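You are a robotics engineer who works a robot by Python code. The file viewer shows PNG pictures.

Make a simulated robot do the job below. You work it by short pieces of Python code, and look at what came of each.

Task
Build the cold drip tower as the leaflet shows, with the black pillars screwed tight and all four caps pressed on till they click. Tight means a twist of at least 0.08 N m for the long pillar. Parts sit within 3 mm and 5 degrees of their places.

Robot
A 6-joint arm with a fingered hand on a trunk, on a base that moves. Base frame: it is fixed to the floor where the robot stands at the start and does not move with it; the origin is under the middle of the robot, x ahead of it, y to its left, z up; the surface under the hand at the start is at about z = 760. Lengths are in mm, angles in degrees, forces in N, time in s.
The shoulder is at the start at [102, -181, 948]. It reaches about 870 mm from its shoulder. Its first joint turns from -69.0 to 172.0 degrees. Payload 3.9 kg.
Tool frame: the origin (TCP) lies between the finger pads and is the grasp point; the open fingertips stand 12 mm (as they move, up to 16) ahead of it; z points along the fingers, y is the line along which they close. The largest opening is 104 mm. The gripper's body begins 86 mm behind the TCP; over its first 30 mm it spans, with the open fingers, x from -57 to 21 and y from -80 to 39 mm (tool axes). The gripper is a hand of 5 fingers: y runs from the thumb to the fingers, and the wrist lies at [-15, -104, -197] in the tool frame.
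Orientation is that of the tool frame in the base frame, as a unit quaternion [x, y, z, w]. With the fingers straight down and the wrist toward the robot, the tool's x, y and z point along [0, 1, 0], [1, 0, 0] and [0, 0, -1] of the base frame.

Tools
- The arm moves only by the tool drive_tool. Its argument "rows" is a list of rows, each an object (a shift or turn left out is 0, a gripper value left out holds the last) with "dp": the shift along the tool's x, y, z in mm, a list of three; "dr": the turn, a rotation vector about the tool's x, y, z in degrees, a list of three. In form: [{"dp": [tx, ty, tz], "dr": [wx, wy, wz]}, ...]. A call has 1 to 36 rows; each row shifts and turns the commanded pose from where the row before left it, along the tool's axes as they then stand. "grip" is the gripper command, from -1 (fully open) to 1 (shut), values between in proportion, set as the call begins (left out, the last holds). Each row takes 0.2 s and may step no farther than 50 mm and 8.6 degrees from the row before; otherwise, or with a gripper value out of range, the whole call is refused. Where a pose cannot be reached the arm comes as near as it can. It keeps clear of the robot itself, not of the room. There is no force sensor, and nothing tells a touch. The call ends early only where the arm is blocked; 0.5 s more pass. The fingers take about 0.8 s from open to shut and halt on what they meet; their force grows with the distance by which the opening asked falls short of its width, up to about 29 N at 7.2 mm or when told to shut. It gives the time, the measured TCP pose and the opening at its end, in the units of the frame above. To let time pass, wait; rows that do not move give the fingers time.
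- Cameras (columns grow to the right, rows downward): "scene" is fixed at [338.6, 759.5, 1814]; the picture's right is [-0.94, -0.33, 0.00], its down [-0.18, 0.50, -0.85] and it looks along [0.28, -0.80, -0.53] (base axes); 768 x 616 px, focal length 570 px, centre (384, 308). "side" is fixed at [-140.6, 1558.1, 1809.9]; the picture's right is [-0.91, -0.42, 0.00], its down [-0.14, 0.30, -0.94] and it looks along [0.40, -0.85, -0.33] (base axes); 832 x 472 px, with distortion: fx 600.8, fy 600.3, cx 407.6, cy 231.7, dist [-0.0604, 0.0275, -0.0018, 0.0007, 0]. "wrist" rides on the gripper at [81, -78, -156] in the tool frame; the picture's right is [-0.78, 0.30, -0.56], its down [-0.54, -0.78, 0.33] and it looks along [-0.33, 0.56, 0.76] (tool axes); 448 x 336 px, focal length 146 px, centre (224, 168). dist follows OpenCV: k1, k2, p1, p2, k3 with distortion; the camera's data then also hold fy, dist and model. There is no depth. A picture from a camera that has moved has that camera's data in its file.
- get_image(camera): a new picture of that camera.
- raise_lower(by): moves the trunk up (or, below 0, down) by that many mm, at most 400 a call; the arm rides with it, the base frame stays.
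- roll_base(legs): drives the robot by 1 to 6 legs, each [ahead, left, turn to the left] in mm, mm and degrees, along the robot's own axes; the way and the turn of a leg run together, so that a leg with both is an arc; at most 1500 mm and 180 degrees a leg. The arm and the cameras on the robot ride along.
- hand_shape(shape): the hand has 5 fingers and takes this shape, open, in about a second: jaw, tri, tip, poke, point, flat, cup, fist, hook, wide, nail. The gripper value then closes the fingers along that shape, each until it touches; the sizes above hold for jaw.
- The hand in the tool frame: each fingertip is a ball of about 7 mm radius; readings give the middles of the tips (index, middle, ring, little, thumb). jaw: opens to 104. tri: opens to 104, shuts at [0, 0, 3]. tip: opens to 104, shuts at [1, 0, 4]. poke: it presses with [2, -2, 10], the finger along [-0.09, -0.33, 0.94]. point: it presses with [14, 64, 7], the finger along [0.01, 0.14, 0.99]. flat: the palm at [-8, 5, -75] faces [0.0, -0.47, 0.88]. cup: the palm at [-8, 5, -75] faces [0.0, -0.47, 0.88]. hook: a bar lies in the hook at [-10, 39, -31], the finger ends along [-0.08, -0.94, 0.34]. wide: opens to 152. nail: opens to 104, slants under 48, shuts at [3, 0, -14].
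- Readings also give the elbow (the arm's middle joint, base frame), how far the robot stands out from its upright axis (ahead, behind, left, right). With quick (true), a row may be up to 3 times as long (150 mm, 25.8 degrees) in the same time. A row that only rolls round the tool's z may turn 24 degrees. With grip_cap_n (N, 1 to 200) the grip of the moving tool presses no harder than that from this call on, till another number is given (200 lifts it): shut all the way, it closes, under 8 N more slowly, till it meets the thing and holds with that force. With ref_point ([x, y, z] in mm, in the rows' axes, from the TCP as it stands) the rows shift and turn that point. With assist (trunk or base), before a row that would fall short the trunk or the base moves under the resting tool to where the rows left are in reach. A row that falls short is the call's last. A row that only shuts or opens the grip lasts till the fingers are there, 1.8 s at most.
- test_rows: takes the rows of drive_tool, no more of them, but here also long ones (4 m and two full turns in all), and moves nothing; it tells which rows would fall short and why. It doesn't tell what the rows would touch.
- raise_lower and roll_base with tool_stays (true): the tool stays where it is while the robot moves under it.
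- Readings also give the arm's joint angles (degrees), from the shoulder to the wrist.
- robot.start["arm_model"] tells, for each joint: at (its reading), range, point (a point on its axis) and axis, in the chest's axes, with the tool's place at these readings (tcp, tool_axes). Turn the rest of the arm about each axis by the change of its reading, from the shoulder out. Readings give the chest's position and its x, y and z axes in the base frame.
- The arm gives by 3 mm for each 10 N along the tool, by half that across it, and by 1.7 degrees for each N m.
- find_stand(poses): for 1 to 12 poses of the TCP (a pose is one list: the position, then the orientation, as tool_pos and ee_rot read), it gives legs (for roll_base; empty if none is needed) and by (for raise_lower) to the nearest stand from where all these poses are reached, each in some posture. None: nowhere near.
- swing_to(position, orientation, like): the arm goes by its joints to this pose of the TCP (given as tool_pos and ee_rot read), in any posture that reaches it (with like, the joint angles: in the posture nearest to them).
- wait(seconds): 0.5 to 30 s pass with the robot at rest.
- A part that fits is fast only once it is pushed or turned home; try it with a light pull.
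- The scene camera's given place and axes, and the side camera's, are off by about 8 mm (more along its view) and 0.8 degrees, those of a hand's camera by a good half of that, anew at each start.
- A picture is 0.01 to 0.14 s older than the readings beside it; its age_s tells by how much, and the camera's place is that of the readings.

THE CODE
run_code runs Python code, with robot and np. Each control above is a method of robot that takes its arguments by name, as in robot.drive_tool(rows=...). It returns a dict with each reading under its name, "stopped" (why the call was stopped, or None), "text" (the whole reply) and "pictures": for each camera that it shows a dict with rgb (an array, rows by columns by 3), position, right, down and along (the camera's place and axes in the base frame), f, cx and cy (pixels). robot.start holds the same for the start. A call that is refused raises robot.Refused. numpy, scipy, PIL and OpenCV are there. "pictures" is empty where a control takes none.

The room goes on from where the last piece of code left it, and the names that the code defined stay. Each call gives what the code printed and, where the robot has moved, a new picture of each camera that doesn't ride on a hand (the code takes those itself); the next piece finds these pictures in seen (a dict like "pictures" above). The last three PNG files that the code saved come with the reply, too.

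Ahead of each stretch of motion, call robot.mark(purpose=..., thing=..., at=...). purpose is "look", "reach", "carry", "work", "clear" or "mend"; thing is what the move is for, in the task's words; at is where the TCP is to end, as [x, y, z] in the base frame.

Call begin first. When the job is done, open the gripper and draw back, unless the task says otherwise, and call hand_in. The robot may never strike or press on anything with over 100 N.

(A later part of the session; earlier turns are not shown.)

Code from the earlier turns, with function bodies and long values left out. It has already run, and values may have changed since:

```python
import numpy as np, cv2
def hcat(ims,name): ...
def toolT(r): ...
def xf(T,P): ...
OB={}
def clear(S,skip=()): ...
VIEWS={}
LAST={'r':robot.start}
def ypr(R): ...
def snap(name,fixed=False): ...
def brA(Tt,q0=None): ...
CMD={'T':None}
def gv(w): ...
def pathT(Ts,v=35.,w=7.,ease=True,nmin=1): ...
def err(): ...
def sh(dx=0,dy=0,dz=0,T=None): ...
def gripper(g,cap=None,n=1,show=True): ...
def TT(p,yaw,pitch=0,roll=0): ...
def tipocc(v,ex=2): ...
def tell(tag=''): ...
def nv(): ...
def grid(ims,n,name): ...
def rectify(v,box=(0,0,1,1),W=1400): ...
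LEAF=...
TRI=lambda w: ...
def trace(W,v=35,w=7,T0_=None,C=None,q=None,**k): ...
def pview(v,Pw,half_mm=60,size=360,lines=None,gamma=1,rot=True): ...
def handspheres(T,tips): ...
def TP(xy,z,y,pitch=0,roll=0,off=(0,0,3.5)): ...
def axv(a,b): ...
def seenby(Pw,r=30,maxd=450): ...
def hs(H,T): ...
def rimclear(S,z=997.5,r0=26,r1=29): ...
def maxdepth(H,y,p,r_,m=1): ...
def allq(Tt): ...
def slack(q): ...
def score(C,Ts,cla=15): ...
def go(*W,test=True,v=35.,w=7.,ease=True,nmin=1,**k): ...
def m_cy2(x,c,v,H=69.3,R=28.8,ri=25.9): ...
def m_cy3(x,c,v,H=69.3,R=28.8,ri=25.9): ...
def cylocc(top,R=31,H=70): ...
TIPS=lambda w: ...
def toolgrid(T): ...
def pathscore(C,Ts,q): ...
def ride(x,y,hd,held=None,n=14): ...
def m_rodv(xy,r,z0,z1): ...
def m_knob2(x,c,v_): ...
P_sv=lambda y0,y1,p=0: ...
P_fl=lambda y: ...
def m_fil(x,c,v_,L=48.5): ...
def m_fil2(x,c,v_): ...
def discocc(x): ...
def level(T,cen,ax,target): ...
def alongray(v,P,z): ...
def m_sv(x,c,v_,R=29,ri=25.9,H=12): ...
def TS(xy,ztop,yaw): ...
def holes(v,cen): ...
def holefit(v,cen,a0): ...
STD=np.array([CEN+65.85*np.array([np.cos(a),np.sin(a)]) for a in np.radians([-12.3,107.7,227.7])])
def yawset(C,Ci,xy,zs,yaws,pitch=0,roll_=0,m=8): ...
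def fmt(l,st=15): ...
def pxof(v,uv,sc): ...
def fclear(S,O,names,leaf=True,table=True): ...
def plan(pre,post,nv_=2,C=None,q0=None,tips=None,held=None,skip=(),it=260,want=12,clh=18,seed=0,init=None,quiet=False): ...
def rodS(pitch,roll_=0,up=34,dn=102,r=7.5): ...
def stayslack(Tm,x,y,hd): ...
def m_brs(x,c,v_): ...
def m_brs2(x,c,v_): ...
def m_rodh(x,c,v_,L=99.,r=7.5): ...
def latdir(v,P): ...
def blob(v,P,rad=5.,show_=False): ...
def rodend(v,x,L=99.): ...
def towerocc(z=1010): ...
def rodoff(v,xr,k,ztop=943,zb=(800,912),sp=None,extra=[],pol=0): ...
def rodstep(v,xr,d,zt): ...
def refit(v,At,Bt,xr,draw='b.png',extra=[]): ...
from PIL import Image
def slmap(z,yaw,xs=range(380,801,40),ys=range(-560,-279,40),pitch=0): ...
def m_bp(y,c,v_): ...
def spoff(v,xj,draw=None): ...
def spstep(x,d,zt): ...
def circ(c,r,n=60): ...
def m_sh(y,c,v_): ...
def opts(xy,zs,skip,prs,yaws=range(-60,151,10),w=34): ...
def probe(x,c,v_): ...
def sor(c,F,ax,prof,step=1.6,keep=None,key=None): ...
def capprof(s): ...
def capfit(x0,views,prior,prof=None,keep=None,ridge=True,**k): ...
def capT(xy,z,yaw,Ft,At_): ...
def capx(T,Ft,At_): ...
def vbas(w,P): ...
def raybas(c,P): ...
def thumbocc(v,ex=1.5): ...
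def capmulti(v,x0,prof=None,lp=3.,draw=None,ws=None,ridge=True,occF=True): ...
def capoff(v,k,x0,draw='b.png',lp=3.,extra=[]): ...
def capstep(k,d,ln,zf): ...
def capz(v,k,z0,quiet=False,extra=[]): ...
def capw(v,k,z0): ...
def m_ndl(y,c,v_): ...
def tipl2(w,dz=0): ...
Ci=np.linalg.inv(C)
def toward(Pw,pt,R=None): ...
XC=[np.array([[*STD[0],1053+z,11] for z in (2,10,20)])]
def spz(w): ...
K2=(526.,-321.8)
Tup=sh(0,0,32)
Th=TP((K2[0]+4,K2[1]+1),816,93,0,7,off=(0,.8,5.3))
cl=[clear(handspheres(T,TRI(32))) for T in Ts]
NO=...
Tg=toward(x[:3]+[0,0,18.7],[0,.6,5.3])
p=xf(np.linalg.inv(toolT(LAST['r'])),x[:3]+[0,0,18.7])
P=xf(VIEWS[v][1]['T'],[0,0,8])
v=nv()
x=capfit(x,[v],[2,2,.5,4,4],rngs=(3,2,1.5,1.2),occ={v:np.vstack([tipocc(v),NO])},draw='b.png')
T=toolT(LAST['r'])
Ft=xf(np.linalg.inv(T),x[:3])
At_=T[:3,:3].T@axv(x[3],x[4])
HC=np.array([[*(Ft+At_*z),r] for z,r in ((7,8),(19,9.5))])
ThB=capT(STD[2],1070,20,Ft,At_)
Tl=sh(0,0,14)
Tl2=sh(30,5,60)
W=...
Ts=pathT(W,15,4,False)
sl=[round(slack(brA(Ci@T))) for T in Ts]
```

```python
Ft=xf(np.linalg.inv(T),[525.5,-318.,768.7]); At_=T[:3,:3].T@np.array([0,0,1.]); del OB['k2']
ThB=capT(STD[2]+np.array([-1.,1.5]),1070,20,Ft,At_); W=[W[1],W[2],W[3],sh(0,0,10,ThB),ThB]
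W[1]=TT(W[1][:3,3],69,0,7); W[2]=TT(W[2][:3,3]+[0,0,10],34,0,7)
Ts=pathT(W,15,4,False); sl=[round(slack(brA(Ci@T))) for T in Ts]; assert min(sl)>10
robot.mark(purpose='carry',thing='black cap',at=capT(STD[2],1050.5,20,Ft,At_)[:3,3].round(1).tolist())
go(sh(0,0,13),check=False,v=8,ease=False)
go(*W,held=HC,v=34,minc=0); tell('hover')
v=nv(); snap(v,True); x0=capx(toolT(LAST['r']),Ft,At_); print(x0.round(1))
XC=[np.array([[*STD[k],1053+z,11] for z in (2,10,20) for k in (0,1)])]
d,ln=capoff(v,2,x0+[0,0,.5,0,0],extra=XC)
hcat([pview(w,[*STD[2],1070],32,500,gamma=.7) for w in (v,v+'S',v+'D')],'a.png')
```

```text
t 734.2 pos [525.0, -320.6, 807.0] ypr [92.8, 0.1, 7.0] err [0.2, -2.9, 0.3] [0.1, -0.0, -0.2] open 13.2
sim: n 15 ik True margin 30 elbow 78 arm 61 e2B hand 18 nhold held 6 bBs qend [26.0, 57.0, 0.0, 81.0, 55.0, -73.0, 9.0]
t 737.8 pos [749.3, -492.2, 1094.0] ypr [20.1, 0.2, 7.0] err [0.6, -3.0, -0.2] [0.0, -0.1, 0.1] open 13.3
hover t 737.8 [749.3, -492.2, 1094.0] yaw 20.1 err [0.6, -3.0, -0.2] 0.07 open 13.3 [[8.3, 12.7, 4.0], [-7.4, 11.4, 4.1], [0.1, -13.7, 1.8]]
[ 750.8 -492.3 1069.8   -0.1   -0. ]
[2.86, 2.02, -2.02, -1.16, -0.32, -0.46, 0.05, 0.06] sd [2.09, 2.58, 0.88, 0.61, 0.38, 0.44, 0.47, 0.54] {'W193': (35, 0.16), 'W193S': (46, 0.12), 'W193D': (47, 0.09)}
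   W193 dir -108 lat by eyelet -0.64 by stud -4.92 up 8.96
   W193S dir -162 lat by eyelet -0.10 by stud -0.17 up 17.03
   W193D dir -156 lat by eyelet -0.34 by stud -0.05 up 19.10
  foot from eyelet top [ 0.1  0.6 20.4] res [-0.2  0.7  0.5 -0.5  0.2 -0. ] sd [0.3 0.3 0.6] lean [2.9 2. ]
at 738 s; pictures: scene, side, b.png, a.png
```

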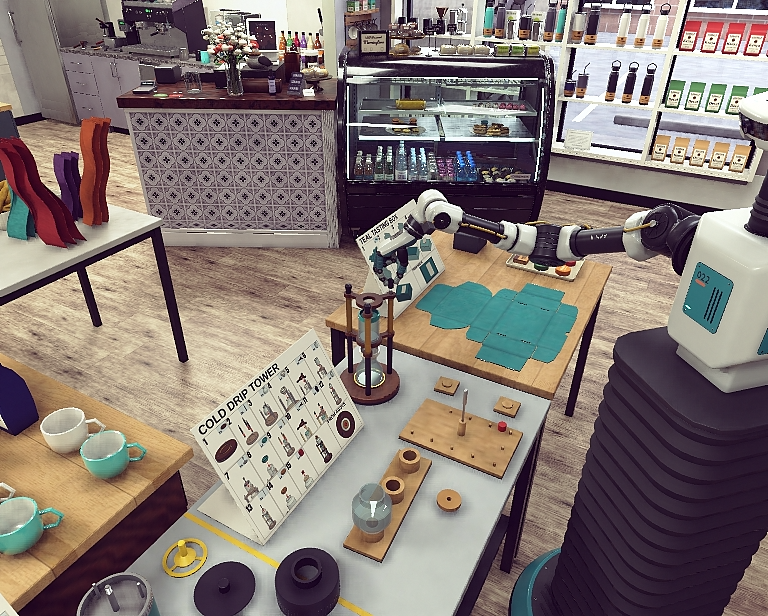

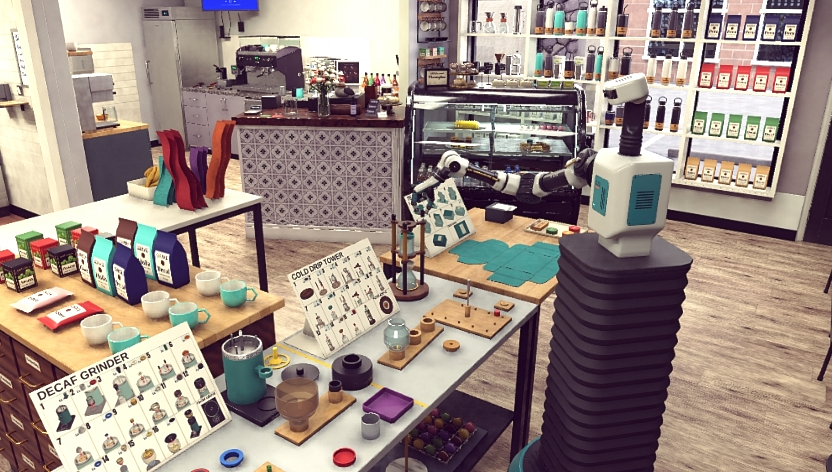

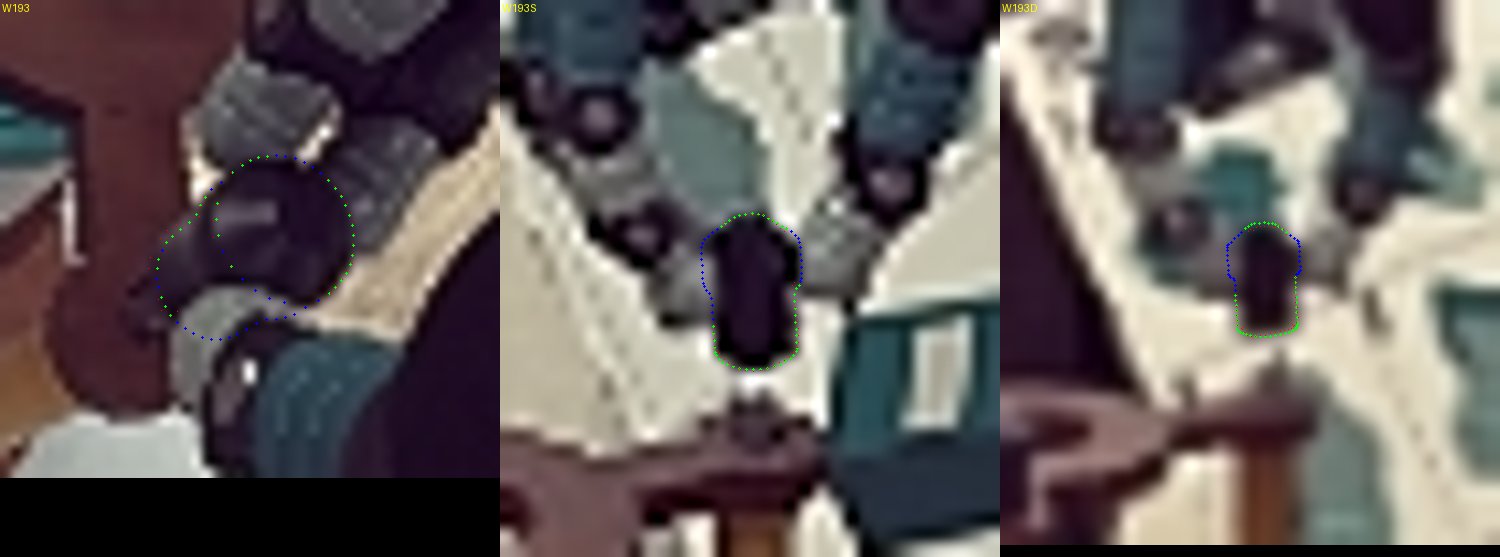

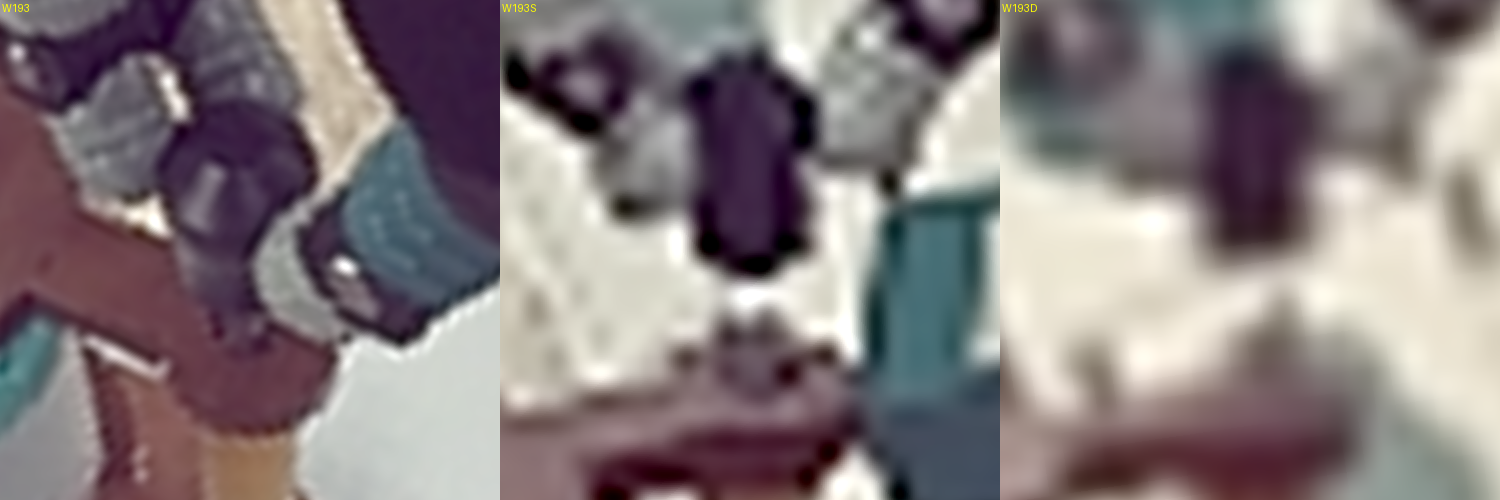

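```python
T1=capstep(2,np.array([0.,1.0,20.4]),(2.,1.5),15.); go(T1,sh(0,0,-11.5,T1),check=False,v=4,w=2); tell()
v=nv(); snap(v,True); capw(v,2,3.5); capz(v,2,3.5,extra=XC)
hcat([pview(w,[*STD[2],1062],28,500,gamma=.7) for w in (v,v+'S',v+'D')],'a.png')
```

```text
t 739.7 pos [748.7, -492.9, 1076.8] ypr [20.1, 2.4, 7.6] err [0.8, -2.0, -0.5] [-0.2, -0.0, 0.1] open 13.3
 t 739.7 [748.7, -492.9, 1076.8] yaw 20.1 err [0.8, -2.0, -0.5] 0.11 open 13.3 [[8.3, 12.7, 4.0], [-7.4, 11.4, 4.1], [0.1, -13.7, 1.8]]
  wrist: foot over eyelet 4.4 lateral 0.2 eyelet in tool [-2.3  0.5 25.7]
  cap foot over eyelet (scene, side) [np.float64(2.9), np.float64(2.5)] z [np.float64(1053.9), np.float64(1053.0)]
at 740 s; pictures: scene, side, a.png
```

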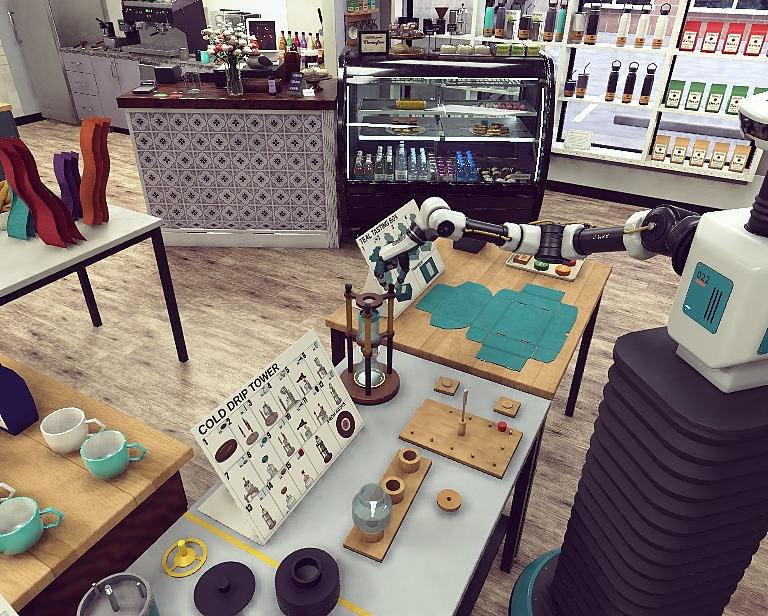

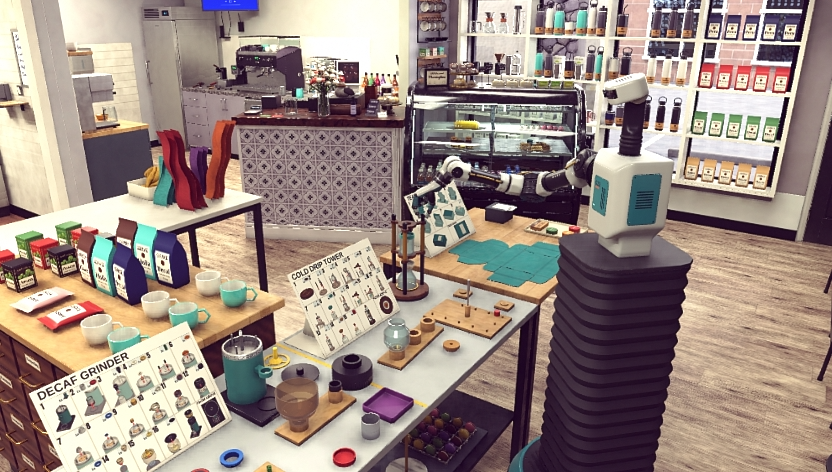

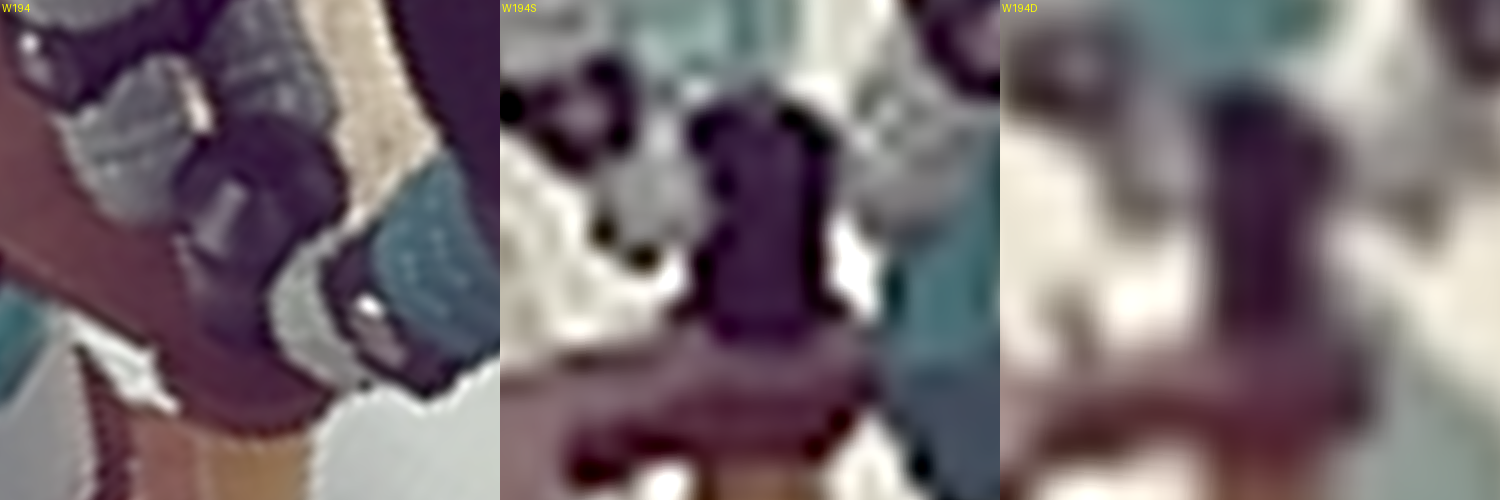

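```python
robot.mark(purpose='work',thing='black cap',at=[748.7,-492.9,1073.0])
go(sh(0,0,-9),grip=1,cap=16,check=False,v=3); tell('press'); e=err()[0][2]
v0=nv(); snap(v0,True); capw(v0,2,.8); o=capz(v0,2,.8,extra=XC); spz(v0)
if e>3.5:
    go(sh(0,0,e+4.5),grip=1,cap=11,check=False,v=5); tell('pull')
v=nv(); snap(v,True); capw(v,2,1.5); capz(v,2,1.5,extra=XC); spz(v)
grid([pview(w+s,[*STD[2],1062],28,500,gamma=.7) for w in (v0,v) for s in ('','S','D')],3,'a.png')
```

```text
t 740.8 pos [748.9, -492.1, 1075.5] ypr [20.0, 2.9, 7.3] err [1.0, -1.2, 7.2] [-0.2, -0.5, -0.0] open 12.3
press t 740.8 [748.9, -492.1, 1075.5] yaw 20.0 err [1.0, -1.2, 7.2] -0.02 open 12.3 [[8.3, 12.7, 4.0], [-9.7, 10.8, 2.7], [0.1, -13.7, 1.8]]
  wrist: foot over eyelet 1.5 lateral -0.1 eyelet in tool [-2.2  0.1 24.5]
  cap foot over eyelet (scene, side) [np.float64(0.5), np.float64(-1.3)] z [np.float64(1051.5), np.float64(1049.1)]
  spider W195 [ 794.5 -441.8 1051.   -12.2   -0.1    0.2] eyelets [1051.2 1050.8 1051.1]
t 742.1 pos [748.5, -492.5, 1080.3] ypr [20.1, 2.5, 7.5] err [0.6, -1.6, 0.3] [-0.2, -0.1, 0.1] open 11.4
pull t 742.1 [748.5, -492.5, 1080.3] yaw 20.1 err [0.6, -1.6, 0.3] 0.11 open 11.4 [[9.6, 12.9, 4.6], [-10.2, 11.8, 3.9], [-0.3, -13.2, 3.7]]
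  wrist: foot over eyelet 6.5 lateral -0.1 eyelet in tool [-2.9  0.2 28.6]
  cap foot over eyelet (scene, side) [np.float64(5.8), np.float64(4.7)] z [np.float64(1056.8), np.float64(1055.4)]
  spider W196 [ 794.4 -441.9 1050.8  -12.4   -0.     0.5] eyelets [1051.  1050.3 1051.2]
at 742 s; pictures: scene, side, a.png
```

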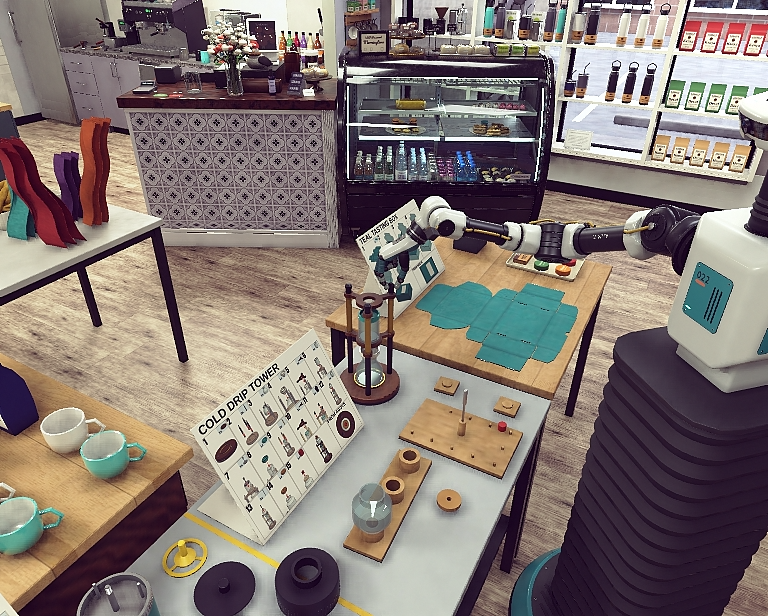

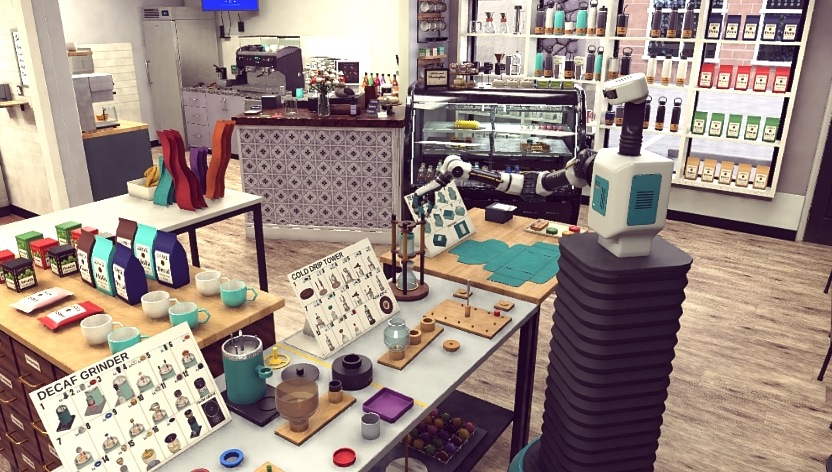

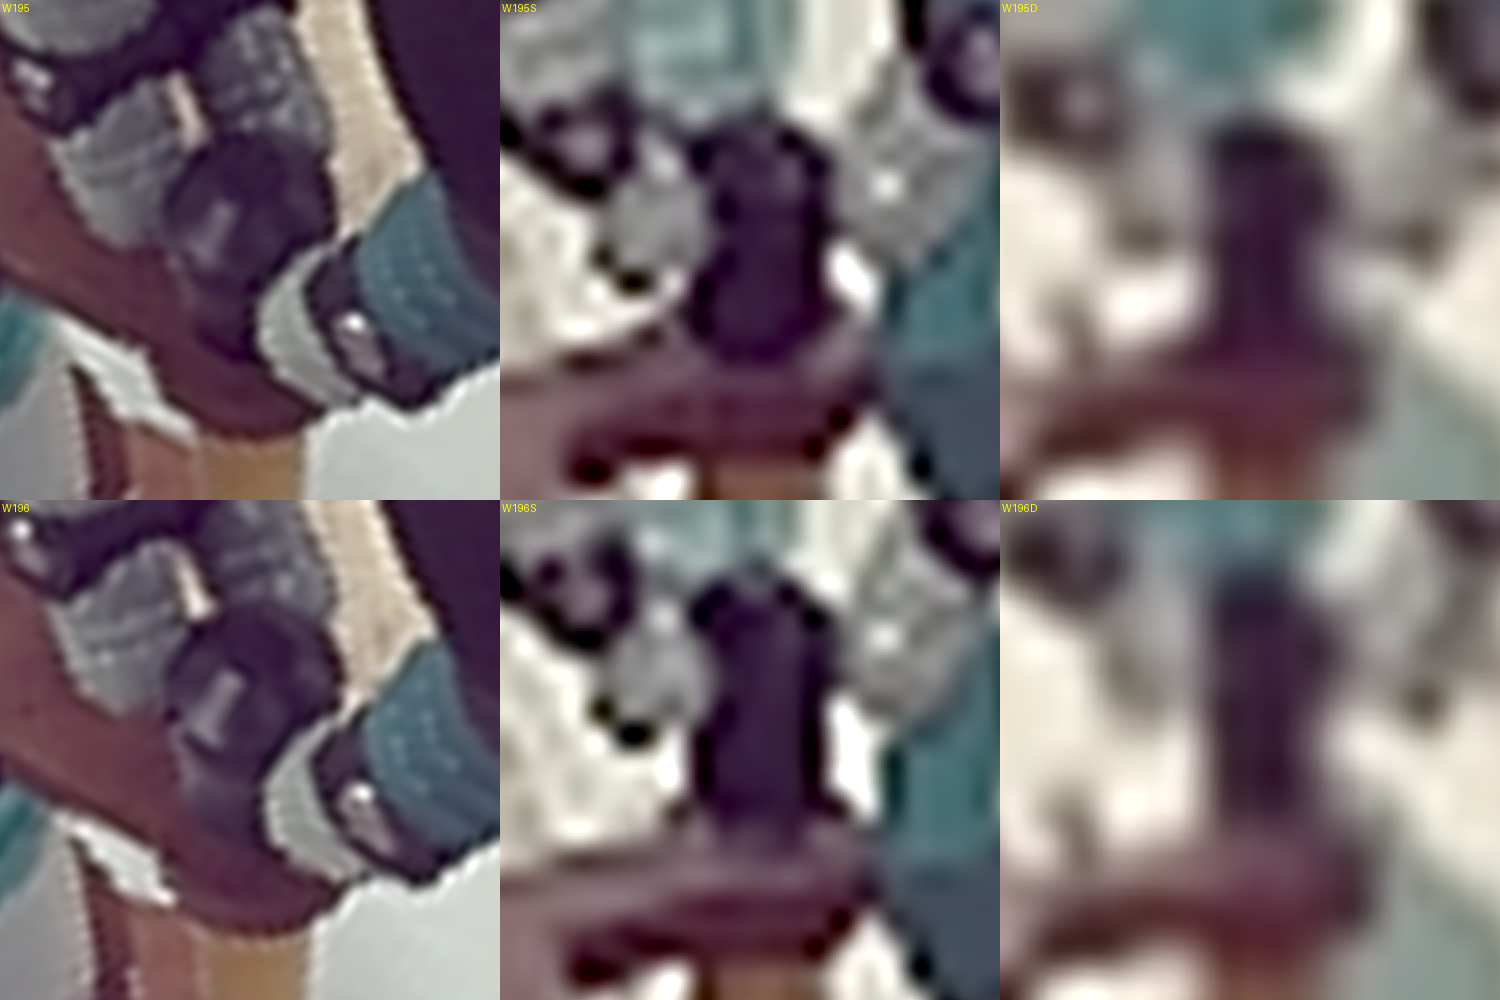

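```python
robot.mark(purpose='mend',thing='black cap',at=[748.7,-492.9,1074.5])
Z0=CMD['T'][2,3]-5.0
go(sh(0,0,11),check=False,v=7); tell('clear')
v=nv(); snap(v,True); d,ln=capoff(v,2,np.r_[STD[2],1067.5,0,0],extra=XC,lp=4); spz(v)
hcat([pview(w,[*STD[2],1070],28,500,gamma=.7,lines=[np.array([[*STD[2],1020],[*STD[2],1100]])]) for w in (v,v+'S',v+'D')],'a.png')
```

```text
t 743.0 pos [748.2, -492.0, 1090.8] ypr [20.0, 2.6, 7.5] err [0.3, -1.1, -0.2] [-0.1, -0.2, 0.0] open 11.4
clear t 743.0 [748.2, -492.0, 1090.8] yaw 20.0 err [0.3, -1.1, -0.2] 0.01 open 11.4 [[9.6, 12.9, 4.6], [-10.2, 11.8, 3.9], [-0.3, -13.2, 3.7]]
[-3.88, -1.79, -1.28, -0.16, 0.76, -0.39, 1.57, -0.08] sd [2.16, 1.7, 0.55, 0.67, 0.4, 0.36, 0.51, 0.54] {'W197': (37, 0.19), 'W197S': (47, 0.11), 'W197D': (46, 0.16)}
   W197 dir -104 lat by eyelet -0.94 by stud -3.90 up 8.06
   W197S dir -162 lat by eyelet 0.22 by stud -0.14 up 13.92
   W197D dir -156 lat by eyelet 0.53 by stud 0.30 up 15.98
  foot from eyelet top [-0.1  0.9 17.3] res [-0.2  1.3  0.6 -0.9  0.9 -0.1] sd [0.3 0.3 0.6] lean [-3.9 -1.8]
  spider W197 [ 795.1 -442.5 1050.6  -12.3   -0.1    0.3] eyelets [1050.7 1050.2 1050.7]
at 743 s; pictures: scene, side, b.png, a.png
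```

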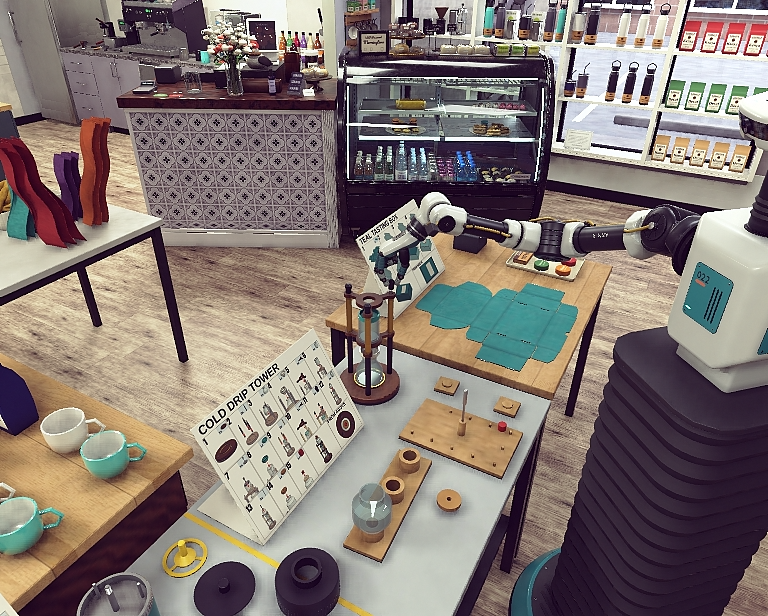

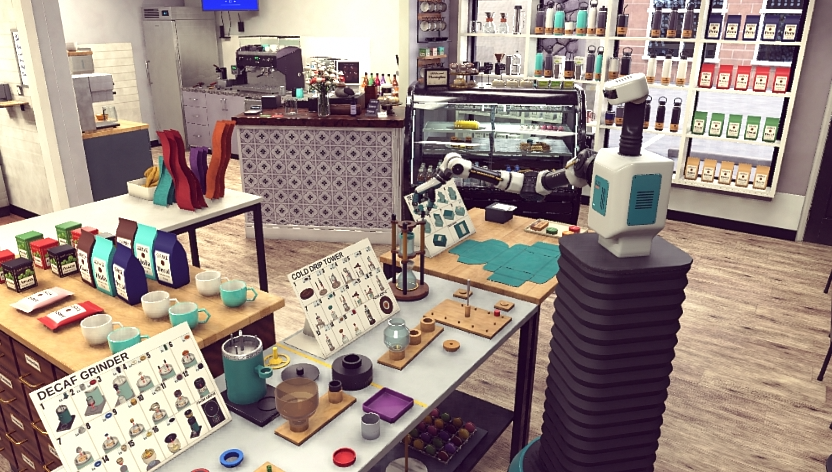

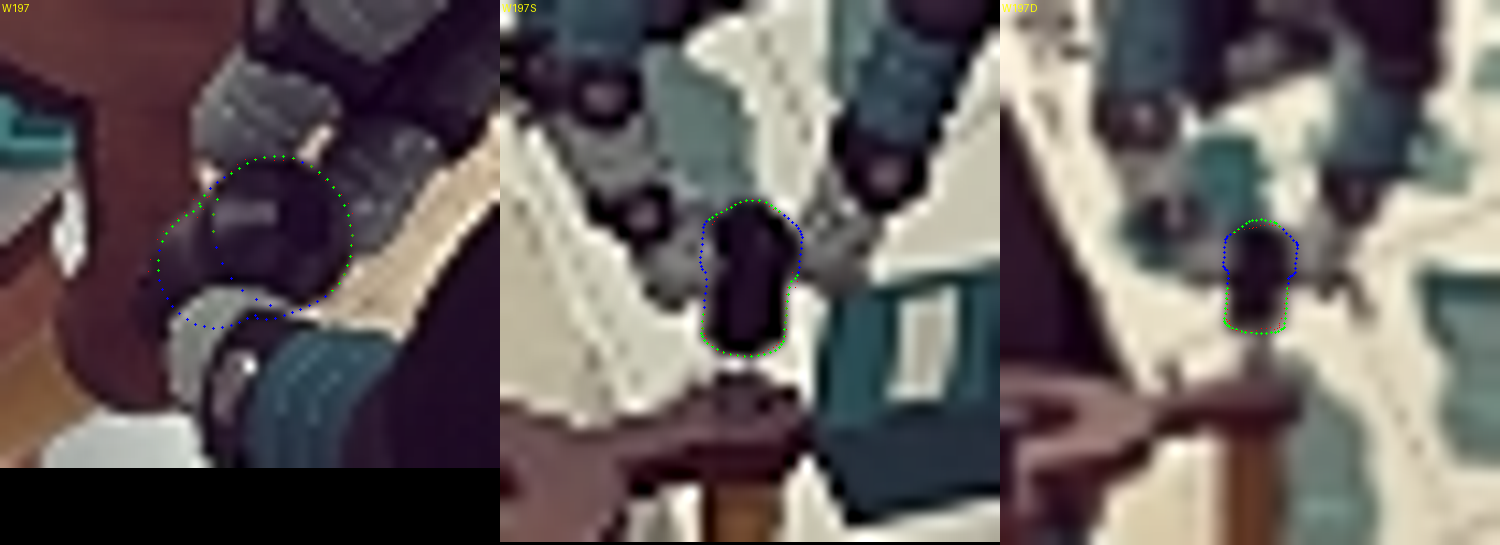

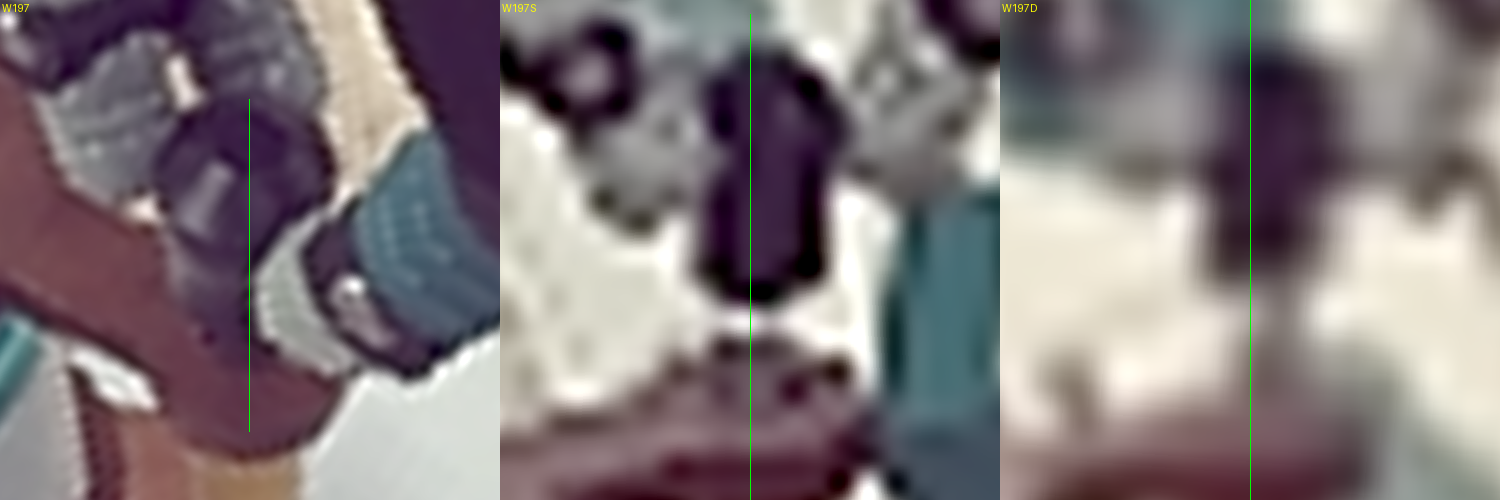

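```python
T1=capstep(2,np.array([-.1,.7,17.0]),(-3.,-1.2),14.5); print(ypr(T1[:3,:3]).round(1),T1[2,3].round(1))
go(T1,sh(0,0,-11.5,T1),check=False,v=4,w=2); tell()
v=nv(); snap(v,True); capw(v,2,3.); o=capz(v,2,3.,extra=XC); g=o[0][0]; assert g<5
Zs=CMD['T'][2,3]-(g-.8)
go(sh(0,0,-(g-.8)-8.3),grip=1,cap=18,check=False,v=3); tell('press')
v0=nv(); snap(v0,True); capw(v0,2,.8); o=capz(v0,2,.8,extra=XC); spz(v0)
grid([pview(w+s,[*STD[2],1062],28,500,gamma=.7) for w in (v,v0) for s in ('','S','D')],3,'a.png')
```

```text
[20.  -0.8  7.6] 1088.6
t 744.4 pos [749.6, -492.9, 1077.2] ypr [20.1, -0.9, 7.7] err [0.3, -1.9, 0.1] [0.1, 0.2, 0.2] open 11.4
 t 744.4 [749.6, -492.9, 1077.2] yaw 20.1 err [0.3, -1.9, 0.1] 0.15 open 11.4 [[9.6, 12.9, 4.6], [-10.2, 11.8, 3.9], [-0.3, -13.2, 3.7]]
  wrist: foot over eyelet 4.8 lateral -0.7 eyelet in tool [-1.8  2.  26.6]
  cap foot over eyelet (scene, side) [np.float64(2.8), np.float64(2.0)] z [np.float64(1054.0), np.float64(1052.6)]
t 745.7 pos [749.5, -493.0, 1073.3] ypr [20.1, -0.2, 7.5] err [0.2, -2.0, 6.5] [0.1, -0.5, 0.1] open 12.3
press t 745.7 [749.5, -493.0, 1073.3] yaw 20.1 err [0.2, -2.0, 6.5] 0.11 open 12.3 [[8.3, 12.1, 2.6], [-9.9, 9.2, 3.3], [-0.3, -13.2, 3.7]]
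  wrist: foot over eyelet 1.9 lateral -0.1 eyelet in tool [-0.8  0.7 21.8]
  cap foot over eyelet (scene, side) [np.float64(0.3), np.float64(-1.2)] z [np.float64(1051.2), np.float64(1049.2)]
  spider W199 [ 795.3 -442.6 1050.6  -12.    -0.3    0.2] eyelets [1051.  1050.3 1050.5]
at 746 s; pictures: scene, side, a.png
```

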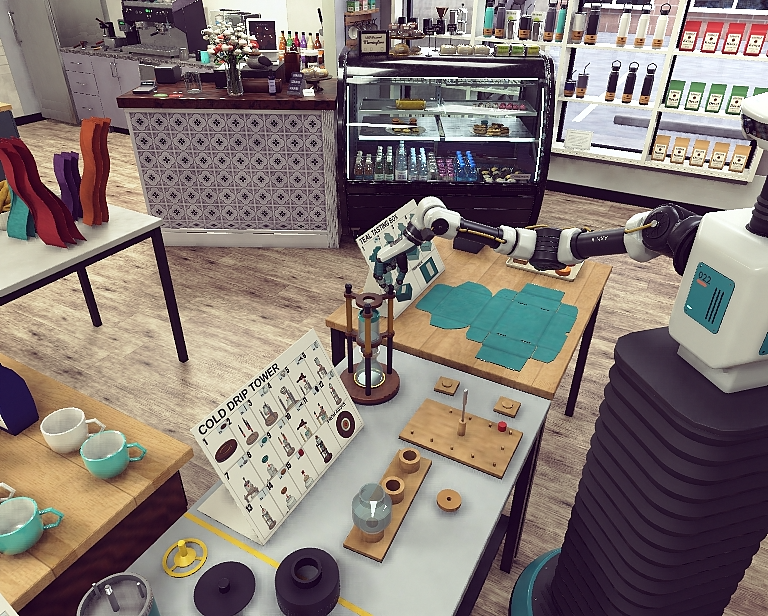

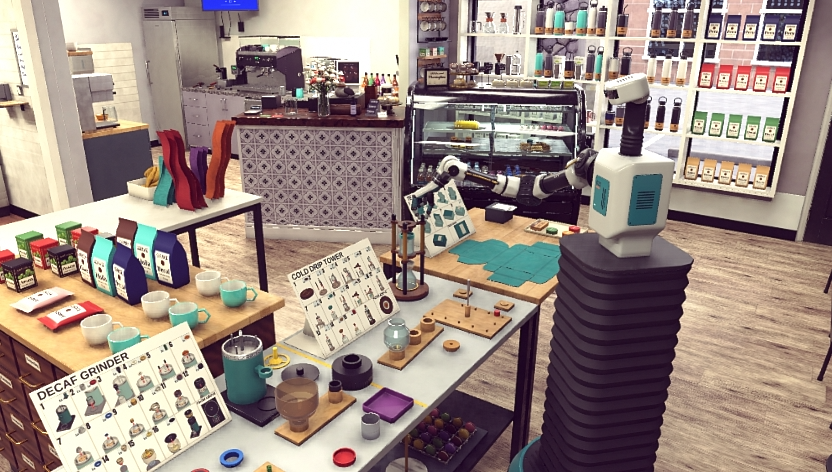

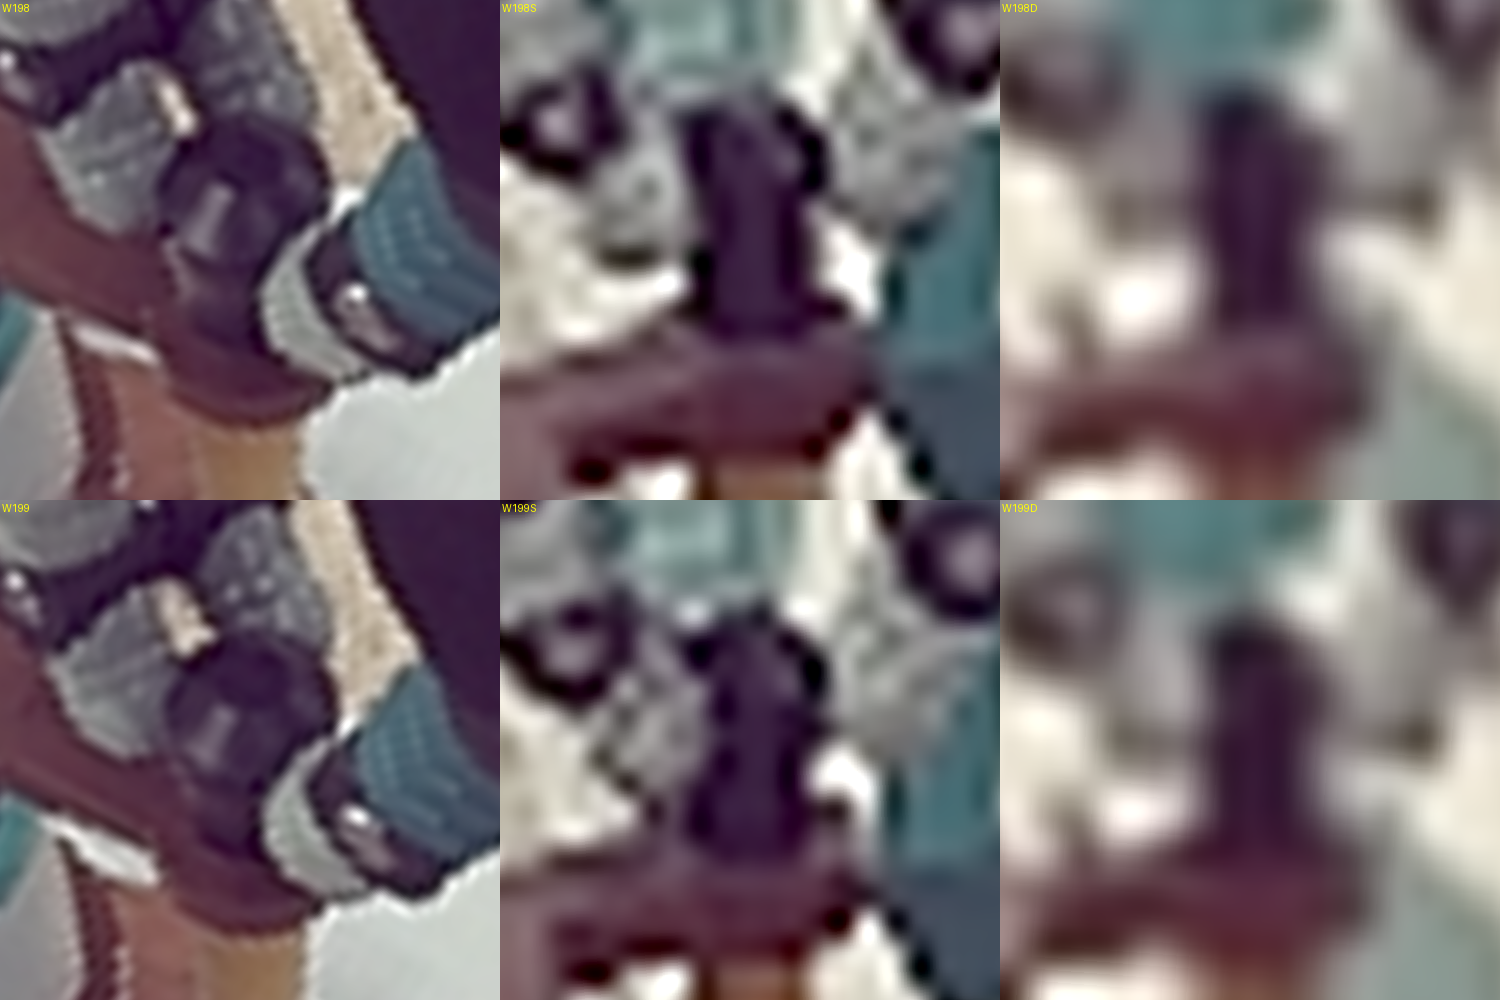

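```python
print(CMD['T'][2,3],Zs)
go(sh(0,0,1076.4-CMD['T'][2,3]),grip=1,cap=11,check=False,v=4); tell('pull')
v=nv(); snap(v,True); capw(v,2,1.5); capz(v,2,1.5,extra=XC); spz(v)
grid([pview(w+s,[*STD[2],1062],28,500,gamma=.7) for w in (v0,v) for s in ('','S','D')],3,'a.png')
```

```text
1066.751707206196 1075.051707206196
t 747.0 pos [749.2, -493.3, 1075.4] ypr [20.1, -0.8, 7.7] err [-0.1, -2.3, -1.0] [0.1, 0.0, 0.1] open 12.4
pull t 747.0 [749.2, -493.3, 1075.4] yaw 20.1 err [-0.1, -2.3, -1.0] 0.08 open 12.4 [[8.6, 13.3, 2.8], [-9.6, 11.1, 3.4], [-0.1, -14.2, 3.4]]
  wrist: foot over eyelet 2.0 lateral -0.5 eyelet in tool [-1.9  0.8 24.5]
  cap foot over eyelet (scene, side) [np.float64(0.7), np.float64(-1.0)] z [np.float64(1052.1), np.float64(1049.8)]
  spider W200 [ 795.  -442.1 1051.1  -12.2   -0.1    0.5] eyelets [1051.3 1050.5 1051.5]
at 747 s; pictures: scene, side, a.png
```

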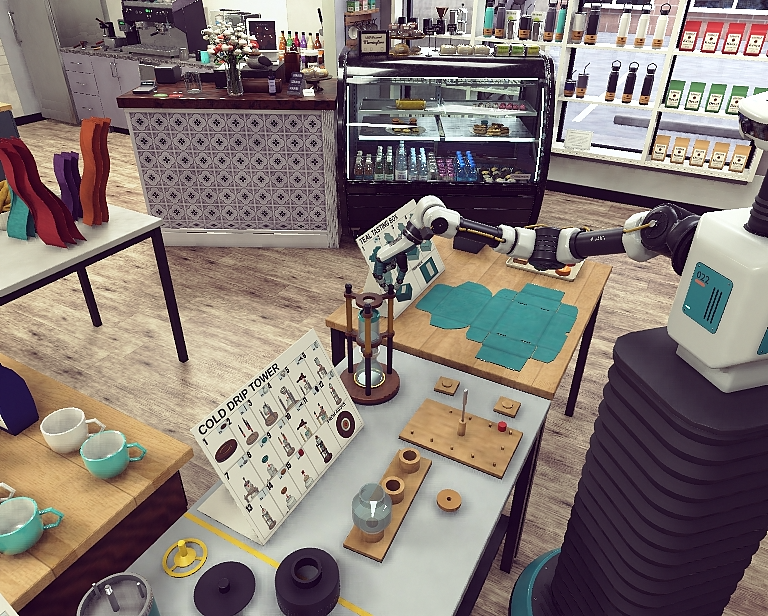

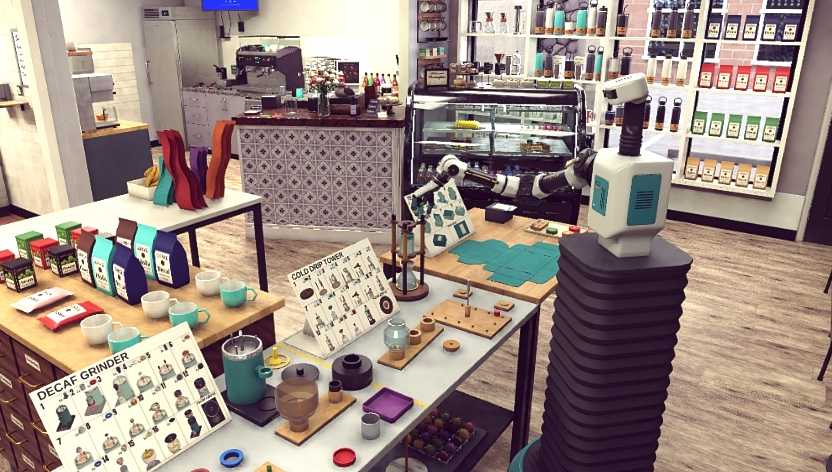

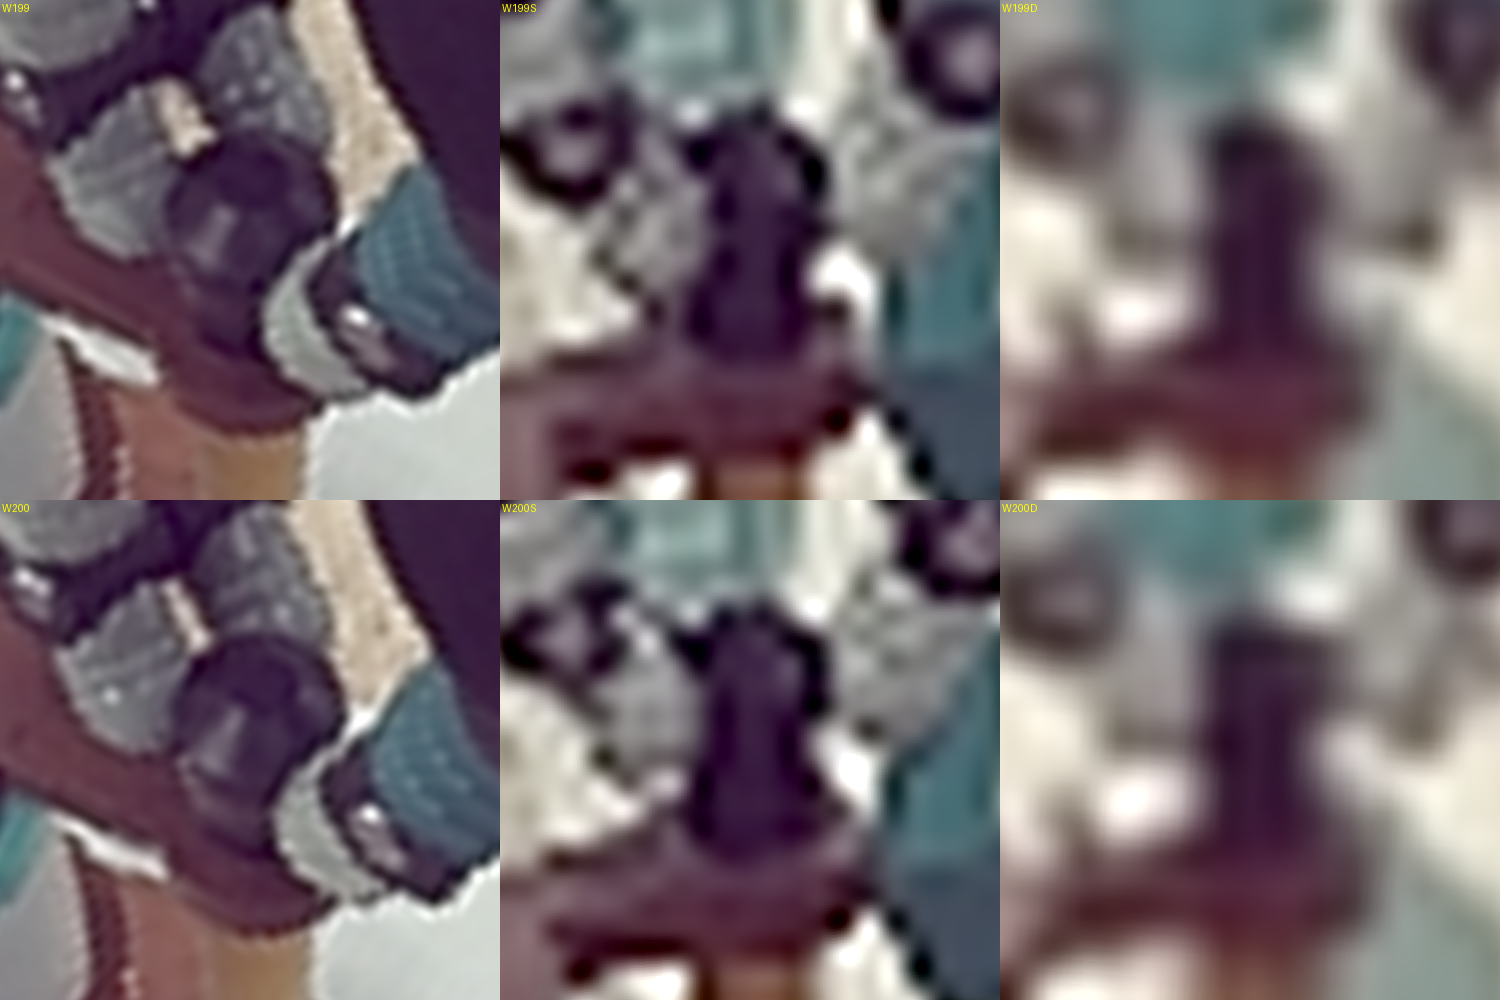

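```python
go(sh(0,0,-3.2),check=False,v=4); tell('ease')
OB['capB']=[*STD[2],9.5,1078.]
print(seenby([609,29,850],45,420))
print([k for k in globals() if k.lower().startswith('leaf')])
LV=[k for k,(kind,p) in VIEWS.items() if kind=='W']
def leafscore(k):
    p=VIEWS[k][1]; return np.linalg.norm(np.array(p['position'])-[830,-130,900])
print(sorted([(round(leafscore(k)),k) for k in LV])[:25])
```

```text
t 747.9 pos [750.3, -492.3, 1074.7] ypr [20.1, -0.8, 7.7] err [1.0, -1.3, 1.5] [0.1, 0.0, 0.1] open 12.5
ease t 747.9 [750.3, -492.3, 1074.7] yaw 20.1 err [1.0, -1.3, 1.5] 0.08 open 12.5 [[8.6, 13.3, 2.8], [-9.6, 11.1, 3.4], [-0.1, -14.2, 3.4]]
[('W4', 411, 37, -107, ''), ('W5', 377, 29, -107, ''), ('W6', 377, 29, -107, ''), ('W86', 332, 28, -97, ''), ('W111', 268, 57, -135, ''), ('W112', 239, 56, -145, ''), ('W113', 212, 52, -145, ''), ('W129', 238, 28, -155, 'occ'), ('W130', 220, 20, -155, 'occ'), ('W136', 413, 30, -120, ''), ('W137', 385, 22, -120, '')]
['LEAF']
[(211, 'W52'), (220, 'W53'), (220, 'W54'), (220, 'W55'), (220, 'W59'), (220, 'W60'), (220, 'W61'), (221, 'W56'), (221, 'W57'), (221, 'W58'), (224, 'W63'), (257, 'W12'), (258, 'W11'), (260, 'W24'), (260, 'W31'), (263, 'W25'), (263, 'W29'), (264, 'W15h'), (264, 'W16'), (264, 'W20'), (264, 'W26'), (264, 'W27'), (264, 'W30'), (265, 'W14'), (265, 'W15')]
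at 748 s; pictures: scene, side
```

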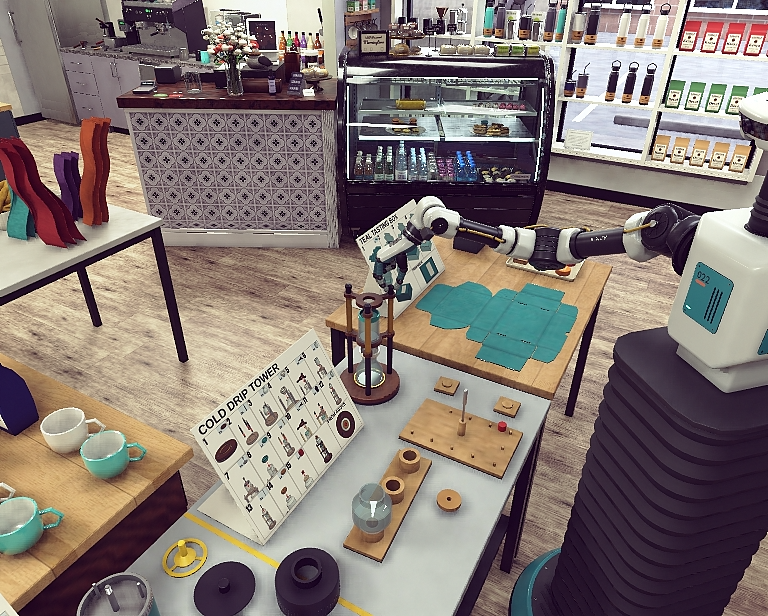

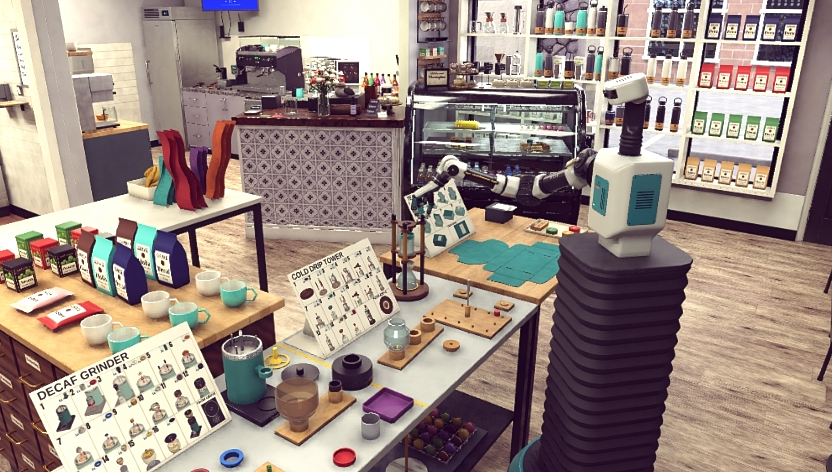

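```python
grid([pview(w,[609,29,835],80,500,gamma=.9) for w in ('W5','W86','W111','W112','W113','W200S')],3,'a.png')
print(LEAF)
im=rectify('W113',W=1400); print(type(im)); (im if hasattr(im,'save') else Image.fromarray(im)).save('b.png')
im=rectify('W86',W=1400); (im if hasattr(im,'save') else Image.fromarray(im)).save('c.png')
```

```text
[[ 967.4  107.8 1021. ]
 [ 958.6  109.2 1005.8]
 [ 949.9  110.7  990.5]
 ...
 [ 765.3 -283.5  793.3]
 [ 756.7 -282.2  777.9]
 [ 748.1 -280.8  762.6]]
<class 'PIL.Image.Image'>
at 748 s; pictures: a.png, b.png, c.png
```

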